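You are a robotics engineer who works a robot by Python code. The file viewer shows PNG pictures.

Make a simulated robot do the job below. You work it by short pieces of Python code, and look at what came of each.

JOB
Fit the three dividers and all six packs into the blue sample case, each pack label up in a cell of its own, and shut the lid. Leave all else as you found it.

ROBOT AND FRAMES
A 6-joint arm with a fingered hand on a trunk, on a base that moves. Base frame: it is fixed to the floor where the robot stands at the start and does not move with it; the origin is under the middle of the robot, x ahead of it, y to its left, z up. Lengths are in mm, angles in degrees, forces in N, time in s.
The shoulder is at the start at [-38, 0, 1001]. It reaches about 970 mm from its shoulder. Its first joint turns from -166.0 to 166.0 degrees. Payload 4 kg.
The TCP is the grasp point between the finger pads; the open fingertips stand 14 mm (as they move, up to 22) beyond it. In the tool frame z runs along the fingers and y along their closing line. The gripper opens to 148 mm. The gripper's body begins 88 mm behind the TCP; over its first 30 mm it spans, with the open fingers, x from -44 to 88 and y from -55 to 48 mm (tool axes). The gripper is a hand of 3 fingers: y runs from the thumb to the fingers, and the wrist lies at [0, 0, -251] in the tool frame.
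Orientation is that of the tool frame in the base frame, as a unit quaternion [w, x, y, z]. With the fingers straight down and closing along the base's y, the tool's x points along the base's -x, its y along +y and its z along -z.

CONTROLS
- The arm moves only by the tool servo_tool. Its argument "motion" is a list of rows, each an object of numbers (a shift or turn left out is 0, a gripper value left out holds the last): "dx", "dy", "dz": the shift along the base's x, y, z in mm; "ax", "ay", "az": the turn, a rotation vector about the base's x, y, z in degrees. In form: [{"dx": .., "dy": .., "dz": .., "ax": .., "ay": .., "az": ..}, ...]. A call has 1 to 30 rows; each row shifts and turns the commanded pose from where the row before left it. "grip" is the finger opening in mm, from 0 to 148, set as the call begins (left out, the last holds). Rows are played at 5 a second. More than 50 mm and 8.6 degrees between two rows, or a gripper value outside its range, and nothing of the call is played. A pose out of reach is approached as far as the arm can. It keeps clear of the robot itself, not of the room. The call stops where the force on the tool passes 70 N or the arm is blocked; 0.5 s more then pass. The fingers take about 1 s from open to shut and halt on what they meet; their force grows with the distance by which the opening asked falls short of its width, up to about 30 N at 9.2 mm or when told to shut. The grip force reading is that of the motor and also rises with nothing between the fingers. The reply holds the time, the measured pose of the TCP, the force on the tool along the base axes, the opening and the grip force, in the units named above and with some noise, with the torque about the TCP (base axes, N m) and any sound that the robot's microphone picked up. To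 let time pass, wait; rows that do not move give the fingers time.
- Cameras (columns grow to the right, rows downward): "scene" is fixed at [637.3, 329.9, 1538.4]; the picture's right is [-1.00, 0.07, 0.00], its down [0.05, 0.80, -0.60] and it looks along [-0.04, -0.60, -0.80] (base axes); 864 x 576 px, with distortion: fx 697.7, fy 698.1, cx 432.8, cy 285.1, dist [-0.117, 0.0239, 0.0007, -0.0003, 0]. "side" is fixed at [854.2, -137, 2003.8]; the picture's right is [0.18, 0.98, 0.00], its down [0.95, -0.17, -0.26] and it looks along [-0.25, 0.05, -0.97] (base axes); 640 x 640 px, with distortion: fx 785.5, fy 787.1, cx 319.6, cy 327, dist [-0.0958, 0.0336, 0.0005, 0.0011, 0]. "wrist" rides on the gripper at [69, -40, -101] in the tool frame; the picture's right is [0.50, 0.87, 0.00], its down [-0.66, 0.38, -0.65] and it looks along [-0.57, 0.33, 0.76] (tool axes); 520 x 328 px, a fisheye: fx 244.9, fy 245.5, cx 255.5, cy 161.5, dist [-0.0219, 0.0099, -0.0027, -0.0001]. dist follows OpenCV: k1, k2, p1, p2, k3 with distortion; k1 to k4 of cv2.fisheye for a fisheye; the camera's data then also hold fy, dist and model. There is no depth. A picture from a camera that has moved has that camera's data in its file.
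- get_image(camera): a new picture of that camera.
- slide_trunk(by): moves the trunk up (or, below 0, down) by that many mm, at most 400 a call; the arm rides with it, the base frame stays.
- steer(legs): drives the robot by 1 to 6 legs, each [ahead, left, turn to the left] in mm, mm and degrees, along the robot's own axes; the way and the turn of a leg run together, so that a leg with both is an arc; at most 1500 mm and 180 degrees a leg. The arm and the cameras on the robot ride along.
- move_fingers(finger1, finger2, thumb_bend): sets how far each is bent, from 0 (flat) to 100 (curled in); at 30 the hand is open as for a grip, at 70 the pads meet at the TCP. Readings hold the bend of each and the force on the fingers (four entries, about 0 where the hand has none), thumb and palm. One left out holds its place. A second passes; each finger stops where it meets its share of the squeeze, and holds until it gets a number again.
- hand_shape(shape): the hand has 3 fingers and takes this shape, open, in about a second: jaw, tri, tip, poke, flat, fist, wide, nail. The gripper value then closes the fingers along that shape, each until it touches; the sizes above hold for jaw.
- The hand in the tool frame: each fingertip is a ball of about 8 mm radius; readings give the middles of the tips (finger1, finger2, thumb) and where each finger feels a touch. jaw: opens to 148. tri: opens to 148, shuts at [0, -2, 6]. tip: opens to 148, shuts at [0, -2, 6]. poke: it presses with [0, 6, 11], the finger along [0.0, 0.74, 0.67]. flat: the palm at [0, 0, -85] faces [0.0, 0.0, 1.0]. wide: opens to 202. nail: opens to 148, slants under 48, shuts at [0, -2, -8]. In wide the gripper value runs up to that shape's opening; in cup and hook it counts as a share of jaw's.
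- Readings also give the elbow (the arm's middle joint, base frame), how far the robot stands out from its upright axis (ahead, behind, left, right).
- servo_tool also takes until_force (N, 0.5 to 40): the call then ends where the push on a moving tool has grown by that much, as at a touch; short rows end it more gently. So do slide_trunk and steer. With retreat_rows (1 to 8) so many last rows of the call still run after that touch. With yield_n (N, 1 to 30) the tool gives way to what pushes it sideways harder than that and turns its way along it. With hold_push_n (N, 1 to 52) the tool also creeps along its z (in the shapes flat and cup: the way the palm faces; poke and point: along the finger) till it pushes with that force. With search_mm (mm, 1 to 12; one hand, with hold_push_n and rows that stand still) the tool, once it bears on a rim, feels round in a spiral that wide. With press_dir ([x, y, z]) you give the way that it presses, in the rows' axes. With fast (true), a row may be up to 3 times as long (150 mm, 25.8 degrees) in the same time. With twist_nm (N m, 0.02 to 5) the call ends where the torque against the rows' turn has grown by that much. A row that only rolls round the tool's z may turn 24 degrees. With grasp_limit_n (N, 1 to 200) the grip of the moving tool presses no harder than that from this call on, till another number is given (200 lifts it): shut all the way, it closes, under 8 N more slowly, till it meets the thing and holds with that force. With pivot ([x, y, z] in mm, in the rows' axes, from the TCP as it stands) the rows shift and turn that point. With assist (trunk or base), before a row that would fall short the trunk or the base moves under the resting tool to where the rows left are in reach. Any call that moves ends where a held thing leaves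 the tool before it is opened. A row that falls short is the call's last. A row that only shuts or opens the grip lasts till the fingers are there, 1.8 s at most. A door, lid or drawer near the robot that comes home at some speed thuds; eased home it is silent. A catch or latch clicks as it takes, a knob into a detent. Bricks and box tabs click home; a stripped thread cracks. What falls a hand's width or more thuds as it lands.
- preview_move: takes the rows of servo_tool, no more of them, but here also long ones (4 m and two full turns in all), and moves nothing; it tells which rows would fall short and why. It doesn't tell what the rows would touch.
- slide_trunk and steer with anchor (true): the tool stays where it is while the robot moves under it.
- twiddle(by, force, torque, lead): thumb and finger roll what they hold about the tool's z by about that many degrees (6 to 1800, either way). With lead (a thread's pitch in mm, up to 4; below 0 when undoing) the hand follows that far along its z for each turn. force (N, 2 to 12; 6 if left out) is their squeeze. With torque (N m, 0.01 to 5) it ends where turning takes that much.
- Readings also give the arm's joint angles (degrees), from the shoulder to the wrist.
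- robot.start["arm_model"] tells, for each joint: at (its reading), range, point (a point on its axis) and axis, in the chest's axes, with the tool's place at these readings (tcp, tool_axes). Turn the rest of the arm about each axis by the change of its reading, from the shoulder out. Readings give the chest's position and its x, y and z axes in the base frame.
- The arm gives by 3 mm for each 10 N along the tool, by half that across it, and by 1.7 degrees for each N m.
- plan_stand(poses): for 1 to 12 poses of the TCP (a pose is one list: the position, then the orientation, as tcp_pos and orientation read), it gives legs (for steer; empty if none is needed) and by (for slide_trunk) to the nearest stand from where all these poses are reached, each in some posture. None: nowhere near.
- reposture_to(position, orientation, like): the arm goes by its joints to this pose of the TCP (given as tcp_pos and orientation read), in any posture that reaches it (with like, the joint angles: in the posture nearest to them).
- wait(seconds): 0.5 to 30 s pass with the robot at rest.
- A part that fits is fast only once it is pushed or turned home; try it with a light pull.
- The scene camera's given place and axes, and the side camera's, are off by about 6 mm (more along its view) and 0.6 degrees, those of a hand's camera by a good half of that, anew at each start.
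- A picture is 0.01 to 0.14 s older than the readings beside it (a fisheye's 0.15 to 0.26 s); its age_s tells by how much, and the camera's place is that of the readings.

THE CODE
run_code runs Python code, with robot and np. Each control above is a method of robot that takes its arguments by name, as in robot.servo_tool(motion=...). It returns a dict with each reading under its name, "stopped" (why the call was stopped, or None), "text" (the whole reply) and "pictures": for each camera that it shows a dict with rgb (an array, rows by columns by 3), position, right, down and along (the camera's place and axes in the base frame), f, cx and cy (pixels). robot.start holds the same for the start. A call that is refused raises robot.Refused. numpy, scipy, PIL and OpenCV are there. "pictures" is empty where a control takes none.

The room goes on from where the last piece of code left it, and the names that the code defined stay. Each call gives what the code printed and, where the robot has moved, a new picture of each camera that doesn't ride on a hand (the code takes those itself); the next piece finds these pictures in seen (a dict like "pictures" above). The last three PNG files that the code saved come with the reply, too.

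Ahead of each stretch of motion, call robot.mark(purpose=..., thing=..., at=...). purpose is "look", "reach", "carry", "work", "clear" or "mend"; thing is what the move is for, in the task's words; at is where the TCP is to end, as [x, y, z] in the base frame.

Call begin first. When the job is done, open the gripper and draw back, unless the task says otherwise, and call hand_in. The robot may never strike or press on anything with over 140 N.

Request:
begin()

```text
The code runs in /workdir/runs/start0.
time: 0.0
tcp_pos: [387.7, -160.2, 1033.6]
orientation: [0.001, -0.001, 1.0, 0.0]
ft_force: [-0.2, -0.6, 0.0]
torque: [-0.01, -0.02, 0.01]
gripper_width: 148.0
gripper_force: 0.1
shape: jaw
bend: [30.0, 30.0, 30.0]
finger forces: [0.1, 0.0, 0.0, 0.1, 0.0, 0.0]
fingertips: [[71.1, 41.5, 6.5], [-71.2, 41.3, 6.5], [0.5, -82.3, 5.9]]
joint angles: [23.9, 1.4, 0.0, 96.8, 4.8, 71.5, -115.0]
elbow: [78.9, -21.3, 1358.8]
trunk travel left (down, up): [-150.0, 167.0]
robot x, y, heading: [-1.1, 1.6, -0.3]
stands out: [470.0, 316.0, 338.0, 260.0]
chest position: [-67.3, -0.7, 1006.4]
chest axes: [[0.9806, 0.0, -0.196], [0.0, 1.0, 0.0], [0.196, 0.0, 0.9806]]
at 0 s; pictures: scene, side
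```

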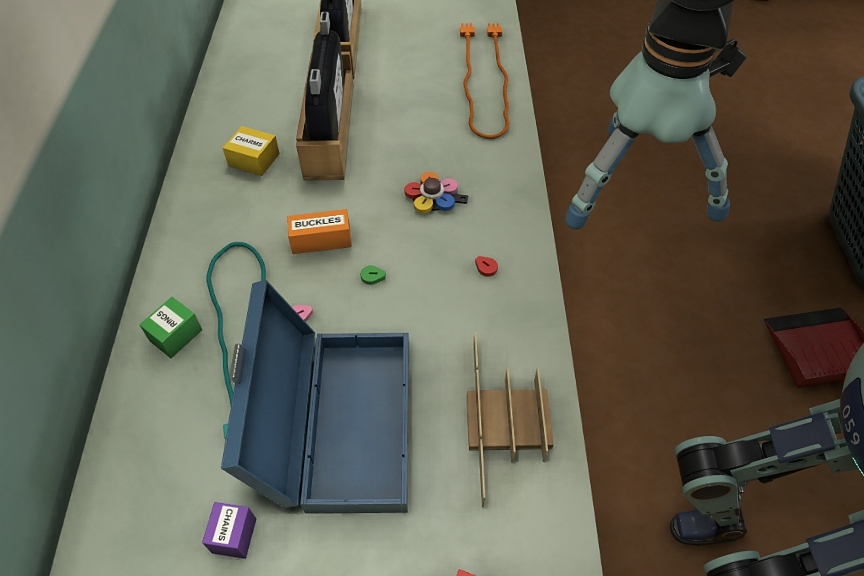

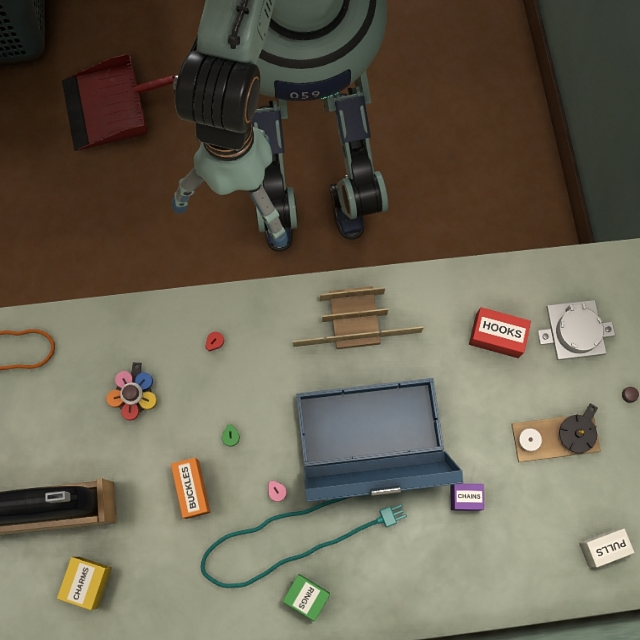

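```python
import cv2, json
from PIL import Image
print({k:(v if k!='pictures' else None) for k,v in robot.start.items() if k not in('text',)})
for k,p in robot.start['pictures'].items():
    print(k,{a:b for a,b in p.items() if a!='rgb'})
P=robot.start['pictures']
def crop(p,box,s,name):
    im=Image.fromarray(p['rgb'] if isinstance(p,dict) else p).crop(box)
    im=im.resize((int(im.width*s),int(im.height*s)),Image.BICUBIC); im.save(name)
crop(P['scene'],(190,260,590,576),3.5,'a.png')
crop(P['side'],(270,260,550,540),4.5,'b.png')
```

```text
{'stopped': None, 'time': 0.0, 'tcp_pos': [387.7, -160.2, 1033.6], 'orientation': [0.001, -0.001, 1.0, 0.0], 'ft_force': [-0.2, -0.6, 0.0], 'torque': [-0.01, -0.02, 0.01], 'gripper_width': 148.0, 'gripper_force': 0.1, 'shape': 'jaw', 'bend': [30.0, 30.0, 30.0], 'finger forces': [0.1, 0.0, 0.0, 0.1, 0.0, 0.0], 'fingertips': [[71.1, 41.5, 6.5], [-71.2, 41.3, 6.5], [0.5, -82.3, 5.9]], 'joint angles': [23.9, 1.4, 0.0, 96.8, 4.8, 71.5, -115.0], 'elbow': [78.9, -21.3, 1358.8], 'trunk travel left (down, up)': [-150.0, 167.0], 'robot x, y, heading': [-1.1, 1.6, -0.3], 'stands out': [470.0, 316.0, 338.0, 260.0], 'chest position': [-67.3, -0.7, 1006.4], 'chest axes': [[0.9806, 0.0, -0.196], [0.0, 1.0, 0.0], [0.196, 0.0, 0.9806]], 'pictures': None, 'arm_model': {'at': [23.92, 1.41, 0.0, 96.81, 4.8, 71.49, -115.04], 'range': [[-164.0, 164.0], [-84.0, 118.0], [0.0, 0.0], [2.0, 147.0], [-164.0, 164.0], [-115.0, 115.0], [-172.0, 172.0]], 'point': [[30.0, 0.0, -167.5], [30.0, 0.0, 0.0], [32.5, -1.1, 112.3], [73.2, -19.2, 373.4], [178.2, -65.7, 395.2], [390.8, -160.1, 361.6], [404.5, -160.1, 292.9]], 'axis': [[0.0, 0.0, -1.0], [0.4055, 0.9141, 0.0], [0.0, 0.0, 0.0], [0.4055, 0.9141, 0.0], [0.9047, -0.4014, -0.143], [0.415, 0.906, 0.0829], [0.1959, -0.0001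, -0.9806]], 'slides': [False, False, False, False, False, False, False], 'tcp': [439.9, -160.1, 115.7], 'tool_axes': [[-0.9806, -0.0001, -0.1959], [-0.0001, 1.0, -0.0001], [0.1959, -0.0001, -0.9806]]}}
scene {'position': array([ 637.3,  329.9, 1538.4]), 'right': array([-0.9978,  0.0666,  0.    ]), 'down': array([ 0.0532,  0.7968, -0.6019]), 'along': array([-0.0401, -0.6006, -0.7985]), 'f': 697.7, 'cx': 432.8, 'cy': 285.1, 'fy': 698.1, 'dist': array([-0.117 ,  0.0239,  0.0007, -0.0003,  0.    ]), 'model': 'radial', 'age_s': 0.073}
wrist {'position': array([ 318.7, -199.2, 1134.8]), 'right': array([-0.5009,  0.8655, -0.0012]), 'down': array([0.655 , 0.3799, 0.6531]), 'along': array([ 0.5657,  0.3264, -0.7572]), 'f': 244.9, 'cx': 255.5, 'cy': 161.5, 'fy': 245.5, 'dist': array([-0.0219,  0.0099, -0.0027, -0.0001]), 'model': 'fisheye', 'age_s': 0.172}
side {'position': array([ 854.2, -137. , 2003.8]), 'right': array([0.1771, 0.9842, 0.    ]), 'down': array([ 0.9506, -0.1711, -0.259 ]), 'along': array([-0.2549,  0.0459, -0.9659]), 'f': 785.5, 'cx': 319.6, 'cy': 327.0, 'fy': 787.1, 'dist': array([-0.0958,  0.0336,  0.0005,  0.0011,  0.    ]), 'model': 'radial', 'age_s': 0.099}
at 0 s; pictures: a.png, b.png
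```

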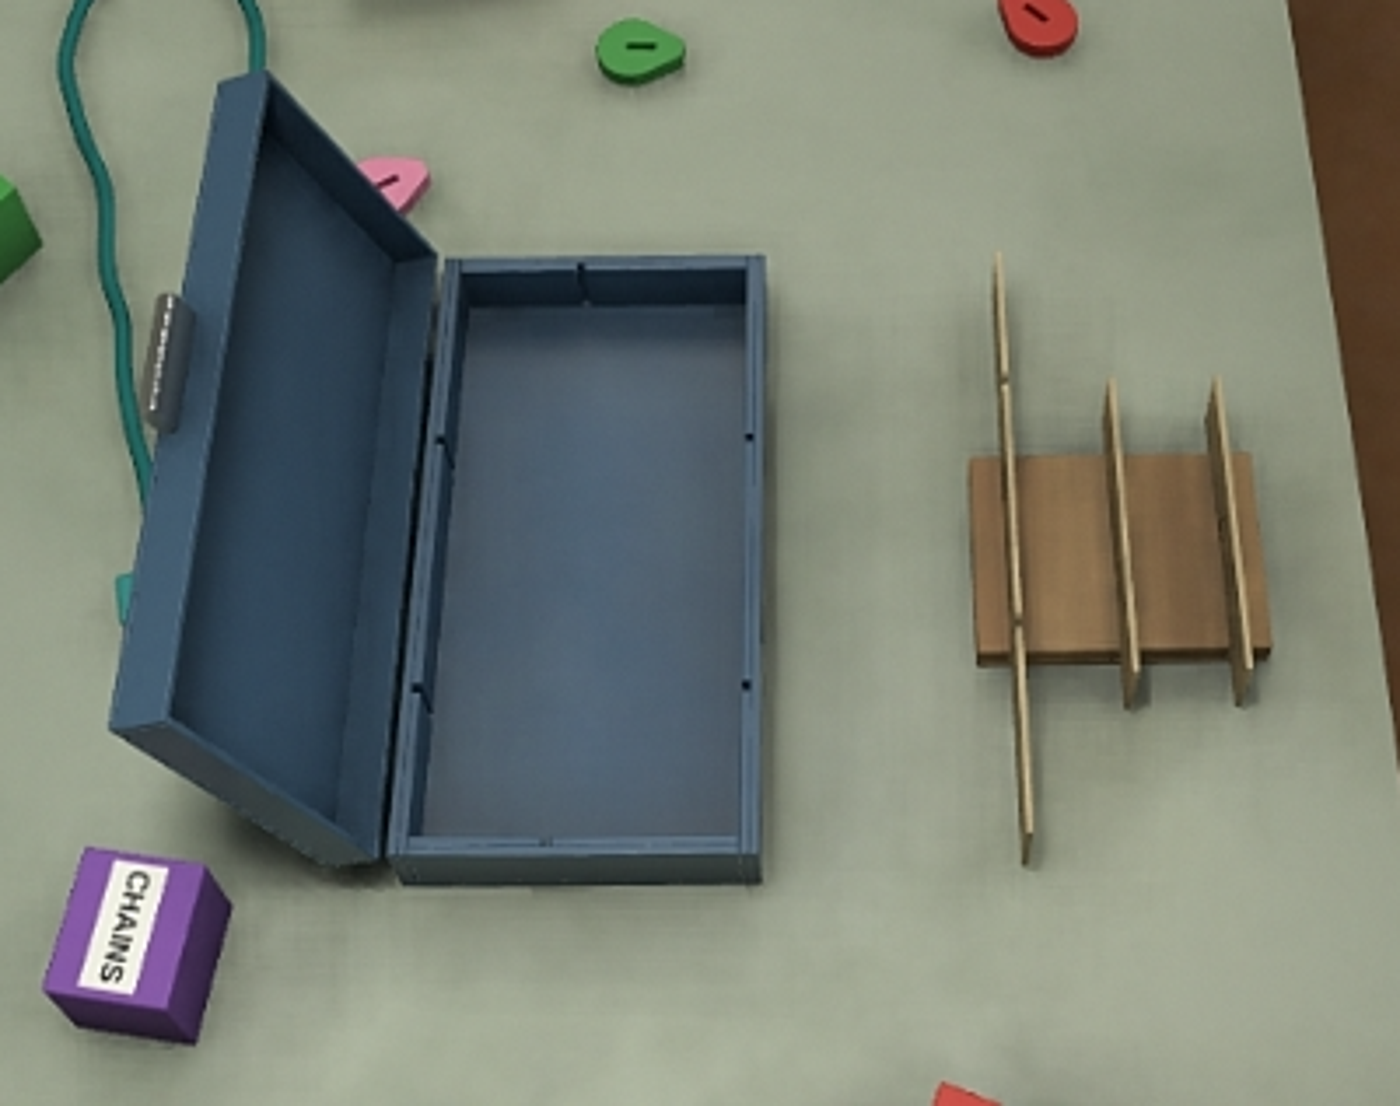

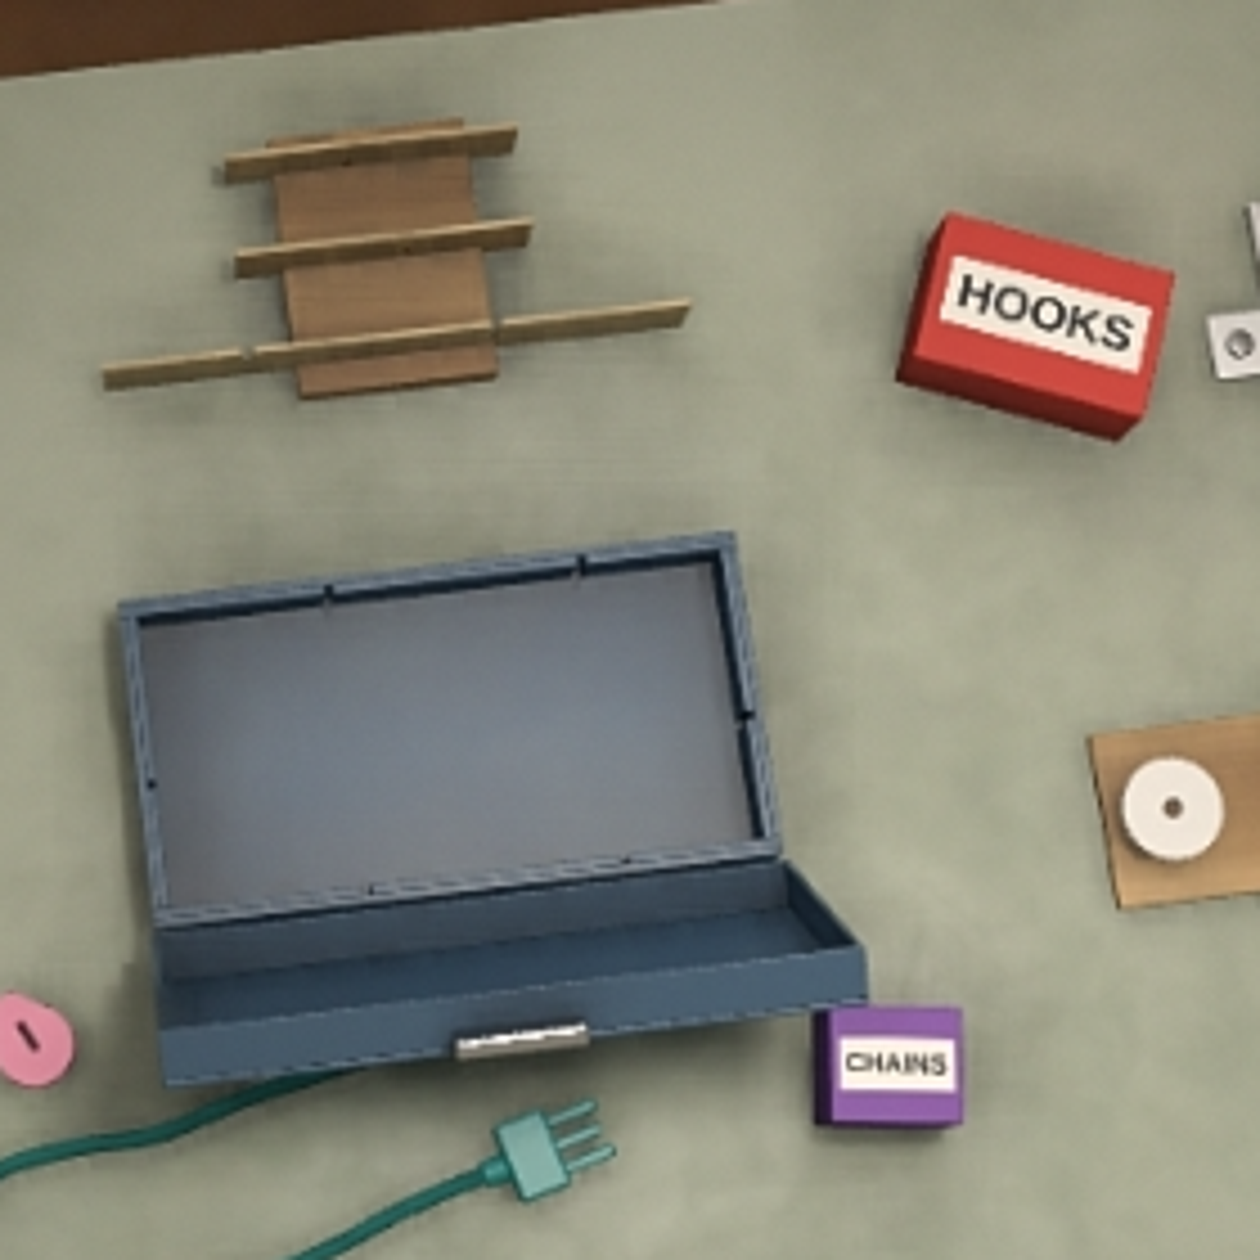

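```python
def grab(cam,n=6):
    ims=[];p=None
    for i in range(n):
        r=robot.get_image(camera=cam)
        p=r['pictures'][cam]; ims.append(p['rgb'].astype(np.float32))
    q=dict(p); q['rgb']=np.clip(np.mean(ims,0)+.5,0,255).astype(np.uint8); return q
S0=grab('scene',10); D0=grab('side',10); W0=grab('wrist',6)
print({a:b for a,b in W0.items() if a!='rgb'})
r=robot.get_image(camera='wrist'); print(r.keys(), r['text'])
from PIL import ImageDraw
def zoom(p,box,s,name,pts=None,grid=10,gain=1.0,lines=None):
    a=p['rgb'] if isinstance(p,dict) else p
    x0,y0,x1,y1=box
    M=np.array([[s,0,-(x0)*s+ (s-1)/2],[0,s,-(y0)*s+(s-1)/2]],float)
    im=cv2.warpAffine(a,M,(int((x1-x0)*s),int((y1-y0)*s)),flags=cv2.INTER_CUBIC)
    if gain!=1.0: im=(255*(im/255.)**(1/gain)).astype(np.uint8)
    im=Image.fromarray(im); d=ImageDraw.Draw(im)
    T=lambda u,v:((u-x0)*s+(s-1)/2,(v-y0)*s+(s-1)/2)
    if grid:
        for u in range(int(np.ceil(x0/grid))*grid,x1,grid):
            X=T(u,0)[0]; d.line([(X,0),(X,8)],fill=(255,255,0)); d.text((X+2,8),str(u),fill=(255,255,0))
        for v in range(int(np.ceil(y0/grid))*grid,y1,grid):
            Y=T(0,v)[1]; d.line([(0,Y),(8,Y)],fill=(255,255,0)); d.text((10,Y-5),str(v),fill=(255,255,0))
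    if lines is not None:
        for L in lines:
            d.line([T(*q) for q in L],fill=(255,0,255),width=1)
    if pts is not None:
        for q in pts:
            X,Y=T(*q); d.line([(X-4,Y),(X+4,Y)],fill=(255,0,0)); d.line([(X,Y-4),(X,Y+4)],fill=(255,0,0))
    im.save(name)
zoom(W0,(0,0,520,328),2.5,'a.png',grid=20)
zoom(S0,(455,325,565,515),7,'b.png')
zoom(D0,(285,280,430,355),9,'c.png')
```

```text
{'position': array([ 318.7, -199.2, 1134.8]), 'right': array([-0.5009,  0.8655, -0.0012]), 'down': array([0.655 , 0.3799, 0.6531]), 'along': array([ 0.5657,  0.3264, -0.7572]), 'f': 244.9, 'cx': 255.5, 'cy': 161.5, 'fy': 245.5, 'dist': array([-0.0219,  0.0099, -0.0027, -0.0001]), 'model': 'fisheye', 'age_s': 0.172}
dict_keys(['stopped', 'text', 'taken', 'pictures']) taken
at 0 s; pictures: a.png, b.png, c.png
```

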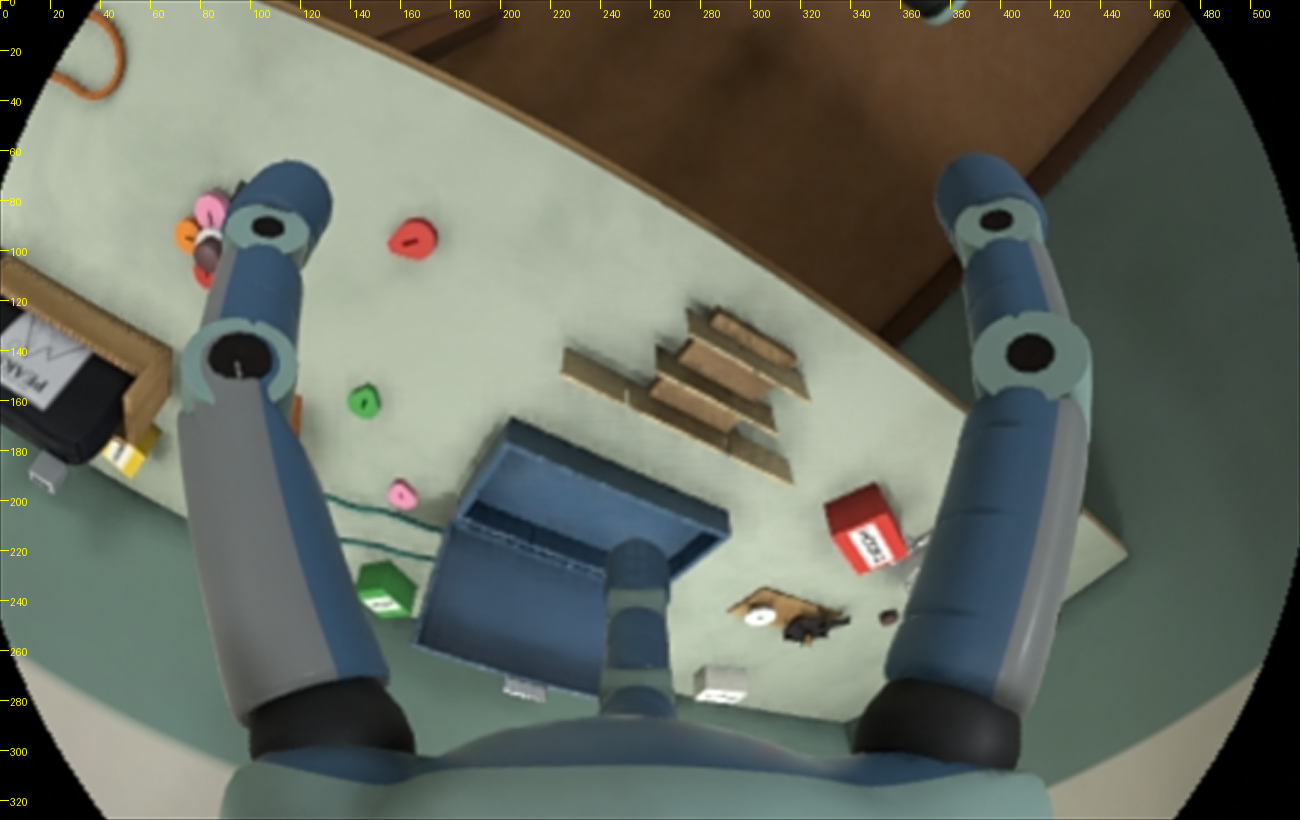

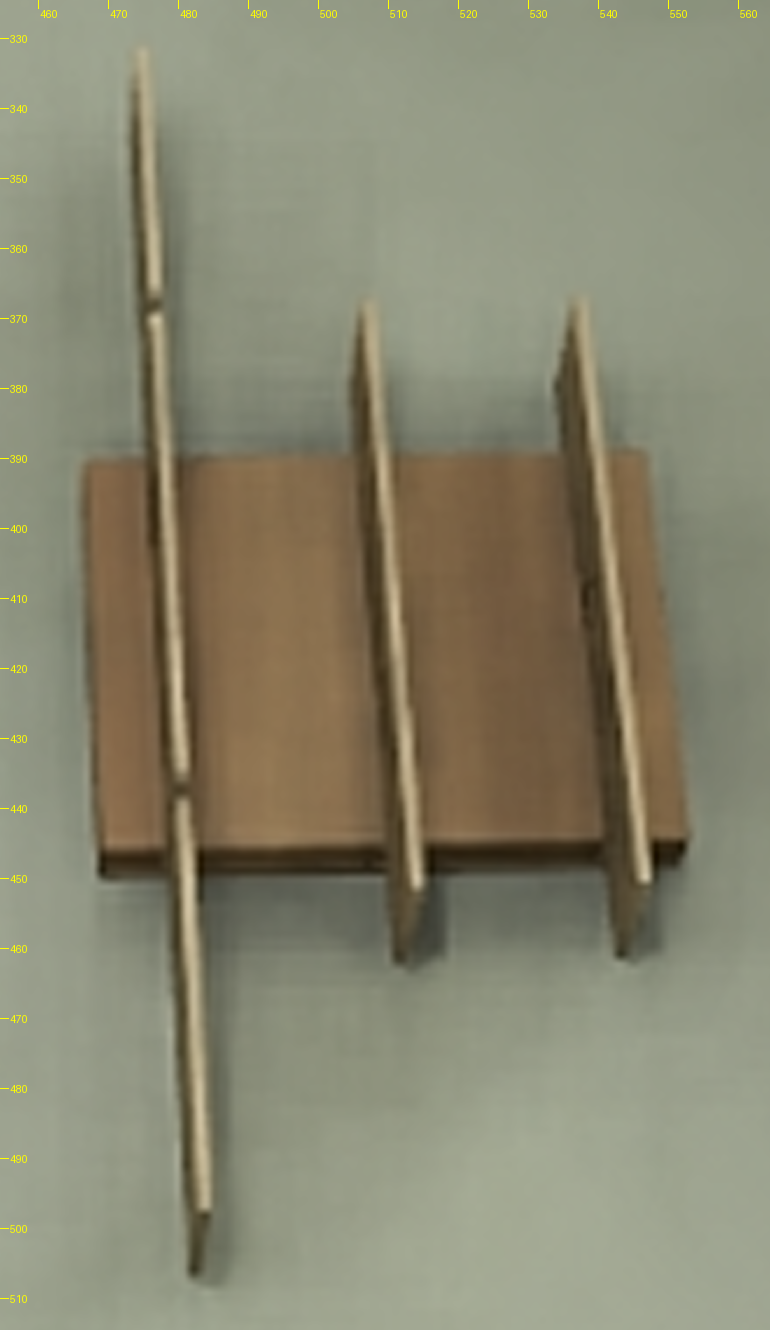

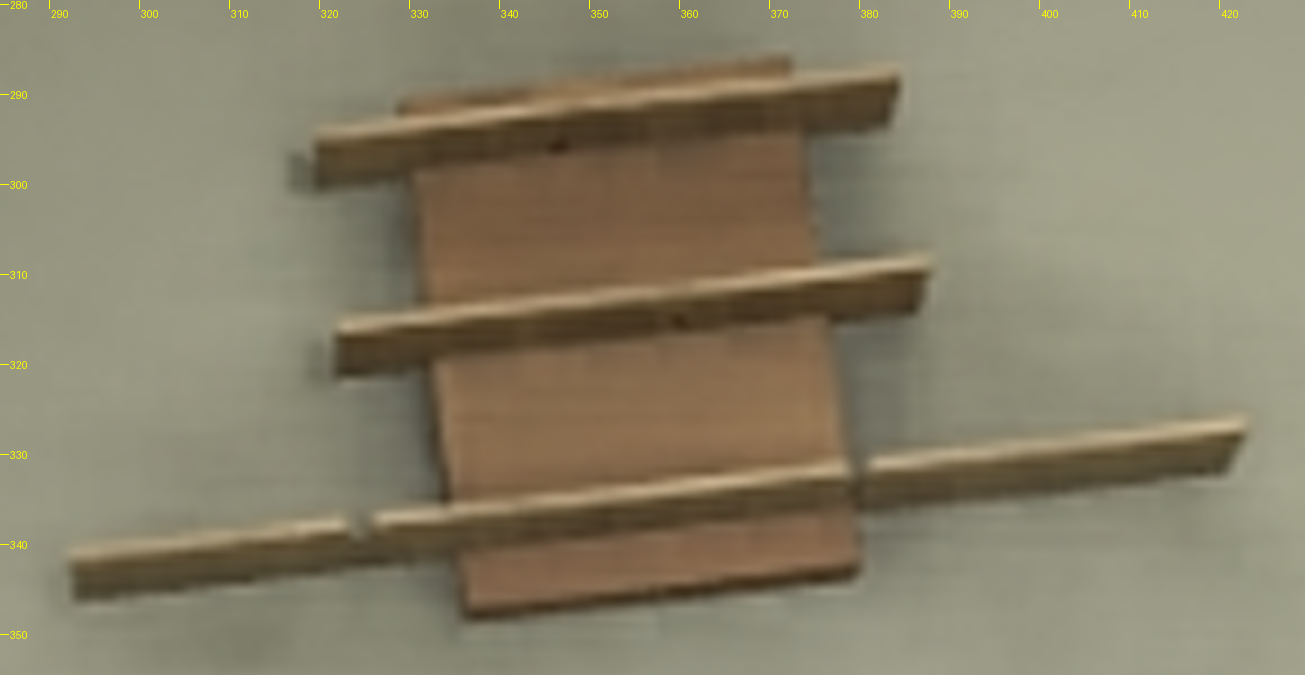

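```python
zoom(S0,(290,320,425,425),9,'a.png',gain=1.4)
zoom(S0,(285,420,420,525),9,'b.png',gain=1.4)
zoom(D0,(290,370,470,510),7.5,'c.png',gain=1.4)
```

```text
at 0 s; pictures: a.png, b.png, c.png
```

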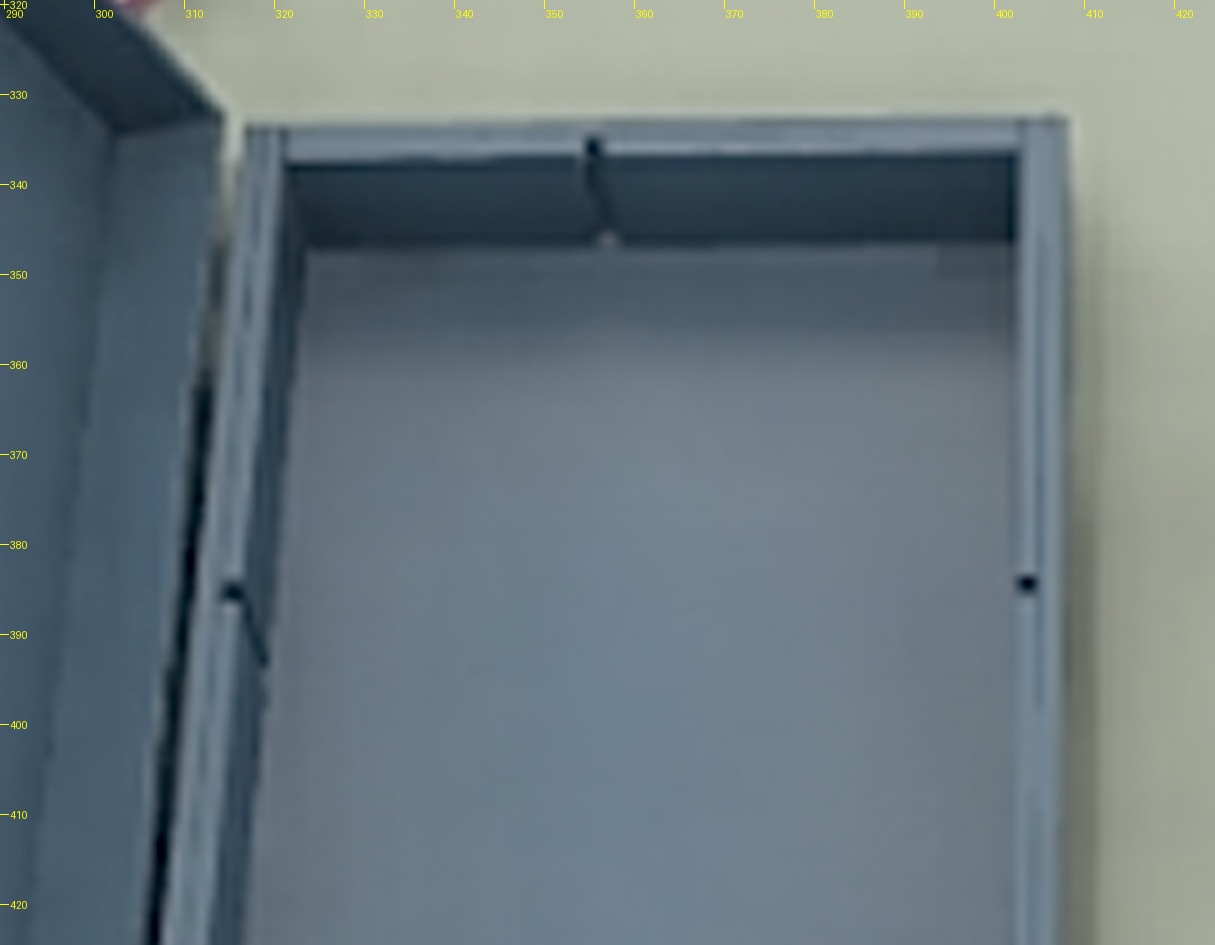

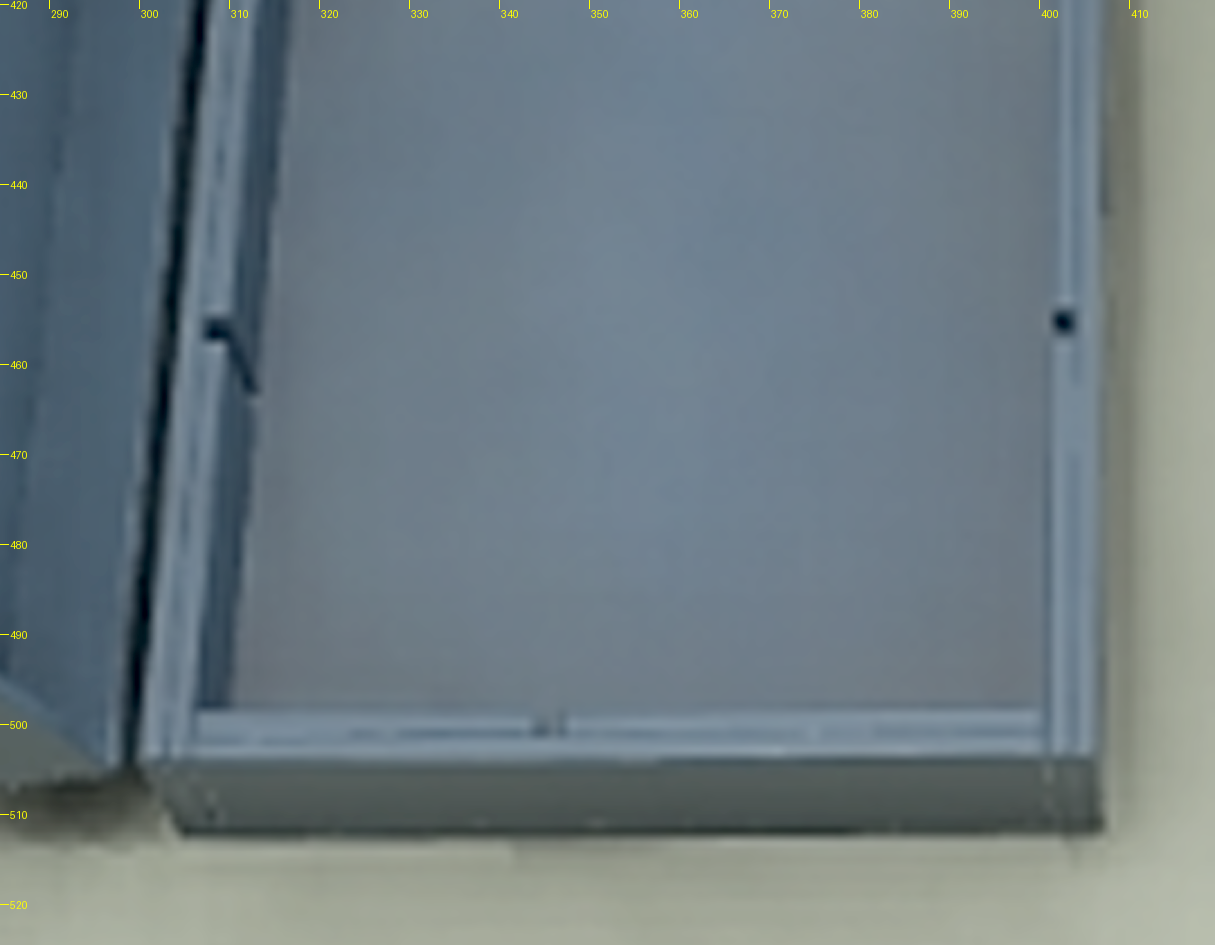

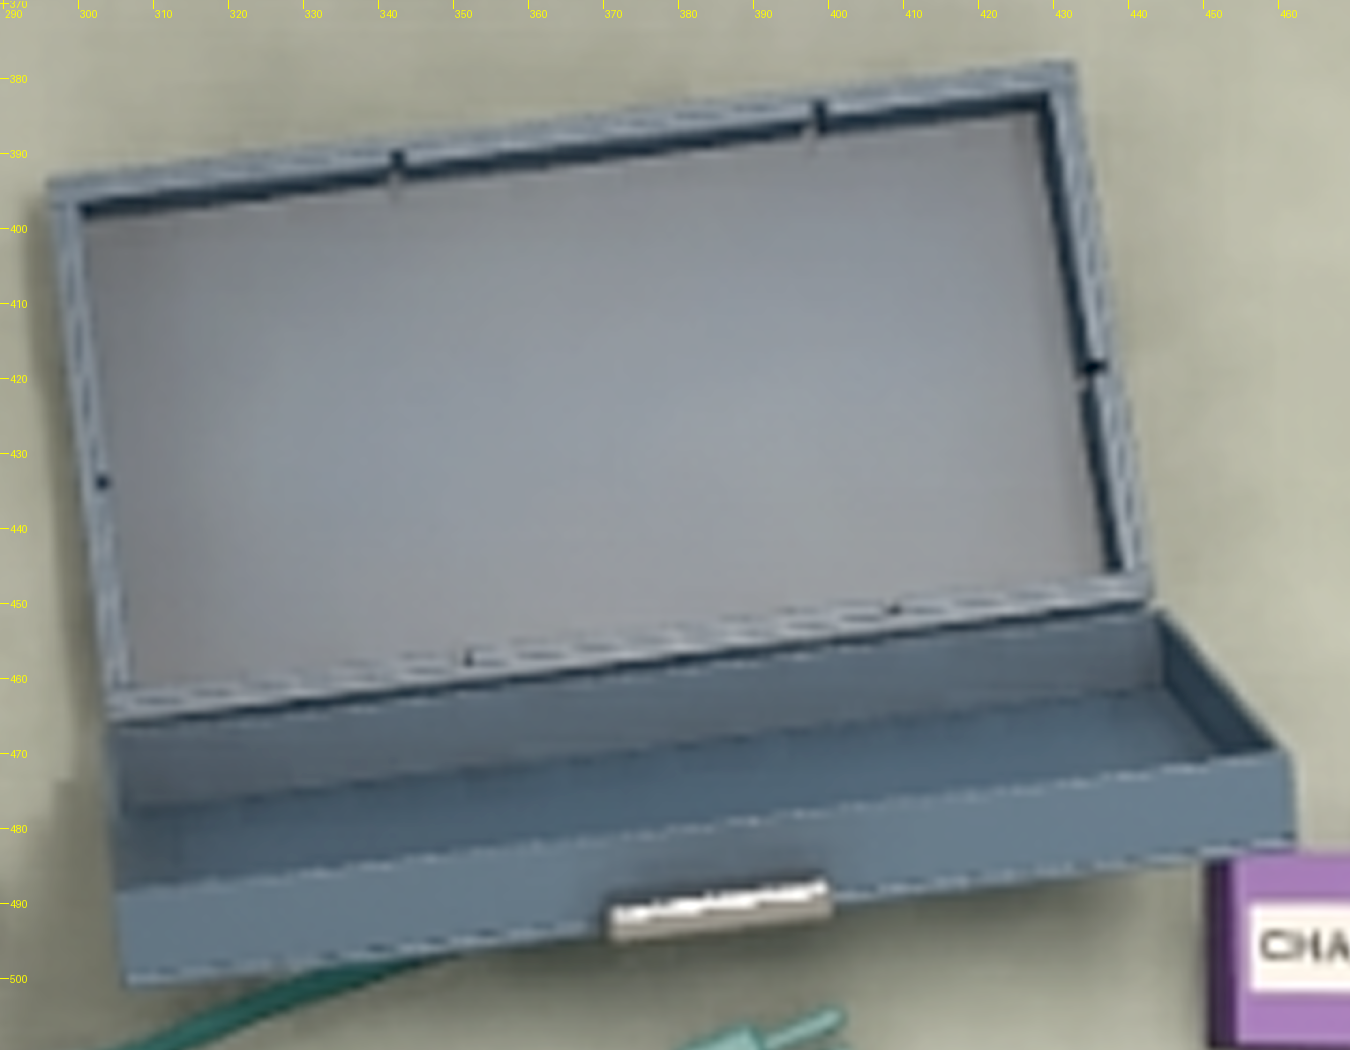

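```python
def sheet(items,name,s=7,cols=3,gain=1.2):
    ims=[]
    for it in items:
        p,box=it[0],it[1]
        zoom(p,box,s,'/tmp/t.png',gain=gain,pts=it[2] if len(it)>2 else None,lines=it[3] if len(it)>3 else None); ims.append(Image.open('/tmp/t.png').copy())
    w=max(i.width for i in ims);h=max(i.height for i in ims)
    rows=(len(ims)+cols-1)//cols
    o=Image.new('RGB',(w*cols,h*rows))
    for k,i in enumerate(ims): o.paste(i,((k%cols)*w,(k//cols)*h))
    o.save(name)
sheet([(D0,(465,295,535,365)),(D0,(435,460,505,530)),(D0,(570,515,640,585)),(D0,(155,455,225,525)),(D0,(50,550,120,620)),(D0,(270,565,340,635))],'a.png')
sheet([(S0,(285,195,355,265)),(S0,(215,115,285,185)),(S0,(135,292,205,362)),(S0,(195,495,265,565))],'b.png',s=8,cols=2)
zoom(S0,(210,270,330,520),5.5,'c.png',gain=1.4)
```

```text
at 0 s; pictures: t.png, b.png, c.png
```

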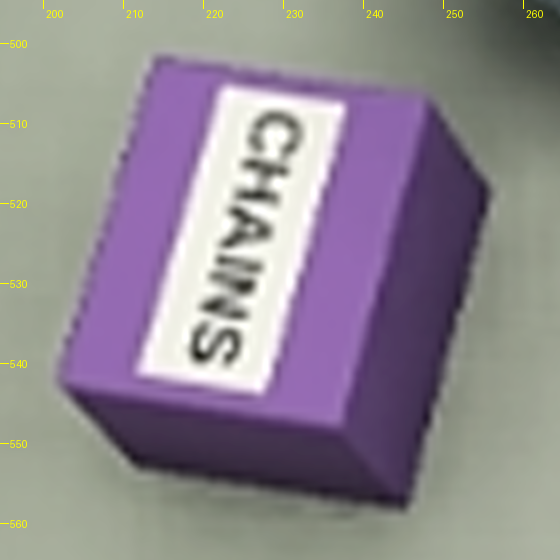

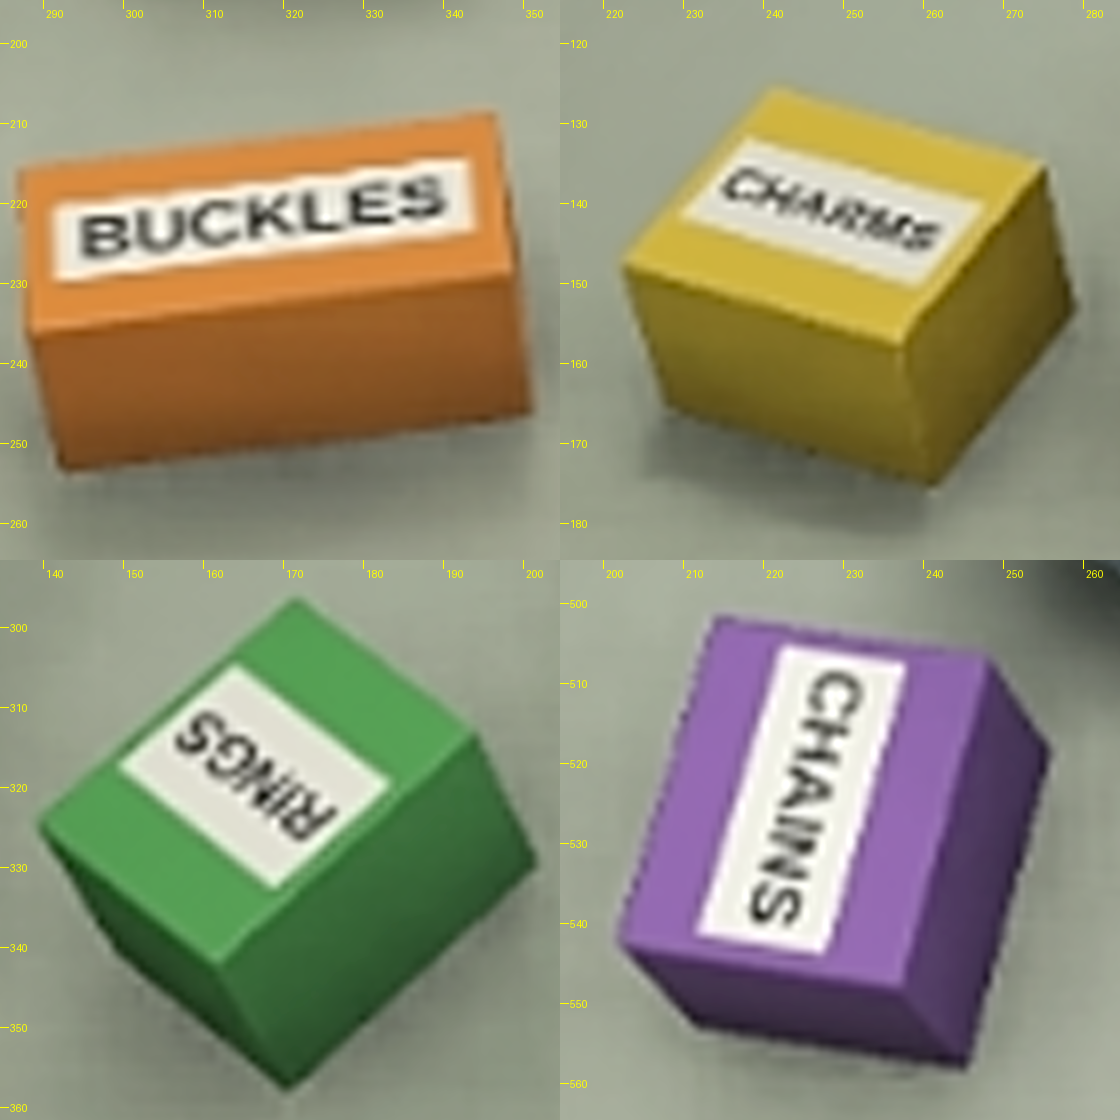

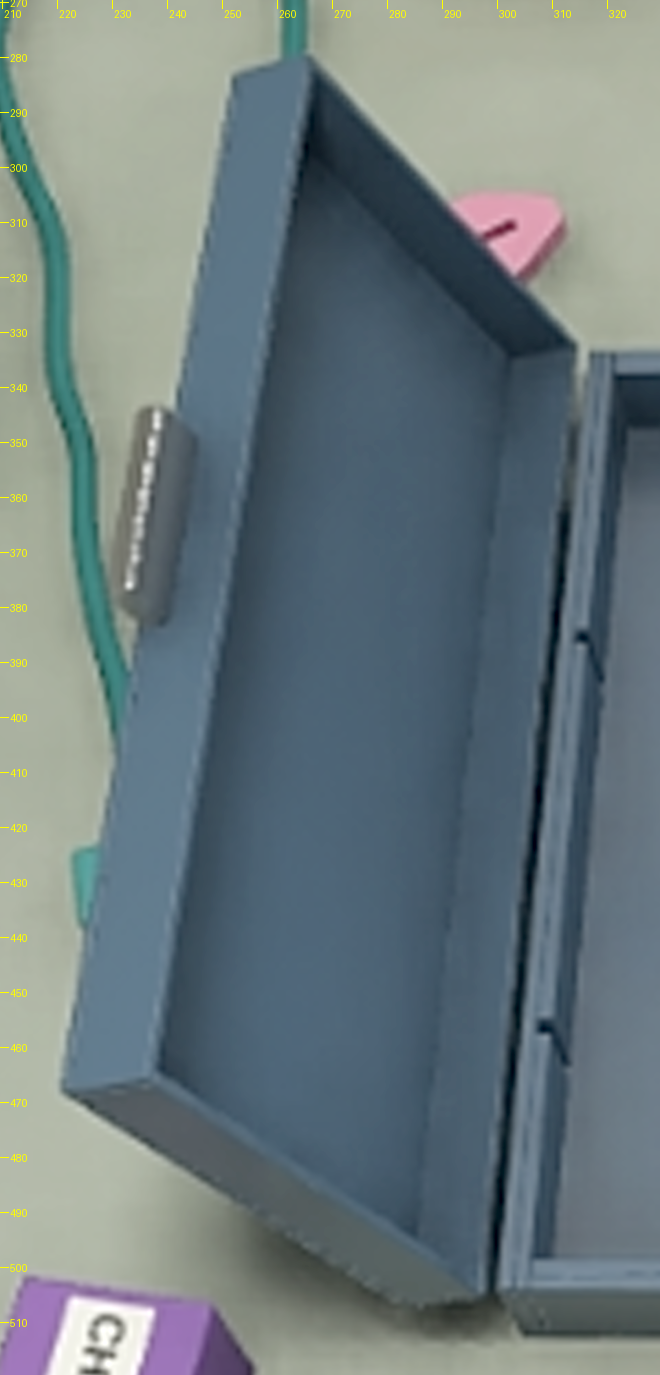

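```python
def zimg(p,box,s,pts=None,grid=10,gain=1.0,lines=None):
    a=p['rgb'] if isinstance(p,dict) else p
    x0,y0,x1,y1=[int(round(b)) for b in box]
    M=np.array([[s,0,-(x0)*s],[0,s,-(y0)*s]],float)
    im=cv2.warpAffine(a,M,(int((x1-x0)*s),int((y1-y0)*s)),flags=cv2.INTER_CUBIC)
    if gain!=1.0: im=(255*(im/255.)**(1/gain)).astype(np.uint8)
    im=Image.fromarray(im); d=ImageDraw.Draw(im)
    T=lambda u,v:((u-x0)*s,(v-y0)*s)
    if grid:
        for u in range(int(np.ceil(x0/grid))*grid,x1,grid):
            X=T(u,0)[0]; d.line([(X,0),(X,8)],fill=(255,255,0)); d.text((X+2,8),str(u),fill=(255,255,0))
        for v in range(int(np.ceil(y0/grid))*grid,y1,grid):
            Y=T(0,v)[1]; d.line([(0,Y),(8,Y)],fill=(255,255,0)); d.text((10,Y-5),str(v),fill=(255,255,0))
    if lines is not None:
        for L in lines: d.line([T(*q) for q in L],fill=(255,0,255),width=1)
    if pts is not None:
        for q in pts:
            X,Y=T(*q); d.line([(X-4,Y),(X+4,Y)],fill=(255,0,0)); d.line([(X,Y-4),(X,Y+4)],fill=(255,0,0))
    return im
# from here on: zoomed pixel (X,Y) -> source (x0+X/s, y0+Y/s)
def zoom(p,box,s,name,**k): zimg(p,box,s,**k).save(name)
def sheet(items,name,s=7,cols=3,gain=1.2):
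    ims=[zimg(it[0],it[1],s,gain=gain,pts=it[2] if len(it)>2 else None,lines=it[3] if len(it)>3 else None) for it in items]
    w=max(i.width for i in ims);h=max(i.height for i in ims)
    rows=(len(ims)+cols-1)//cols
    o=Image.new('RGB',(w*cols,h*rows))
    for k,i in enumerate(ims): o.paste(i,((k%cols)*w,(k//cols)*h))
    o.save(name)
sheet([(D0,(465,295,535,365)),(D0,(435,460,505,530)),(D0,(570,515,640,585)),(D0,(155,455,225,525)),(D0,(50,550,120,620)),(D0,(270,565,340,635))],'a.png')
zoom(W0,(160,110,370,290),6.5,'b.png',gain=1.3)
```

```text
at 0 s; pictures: a.png, b.png
```

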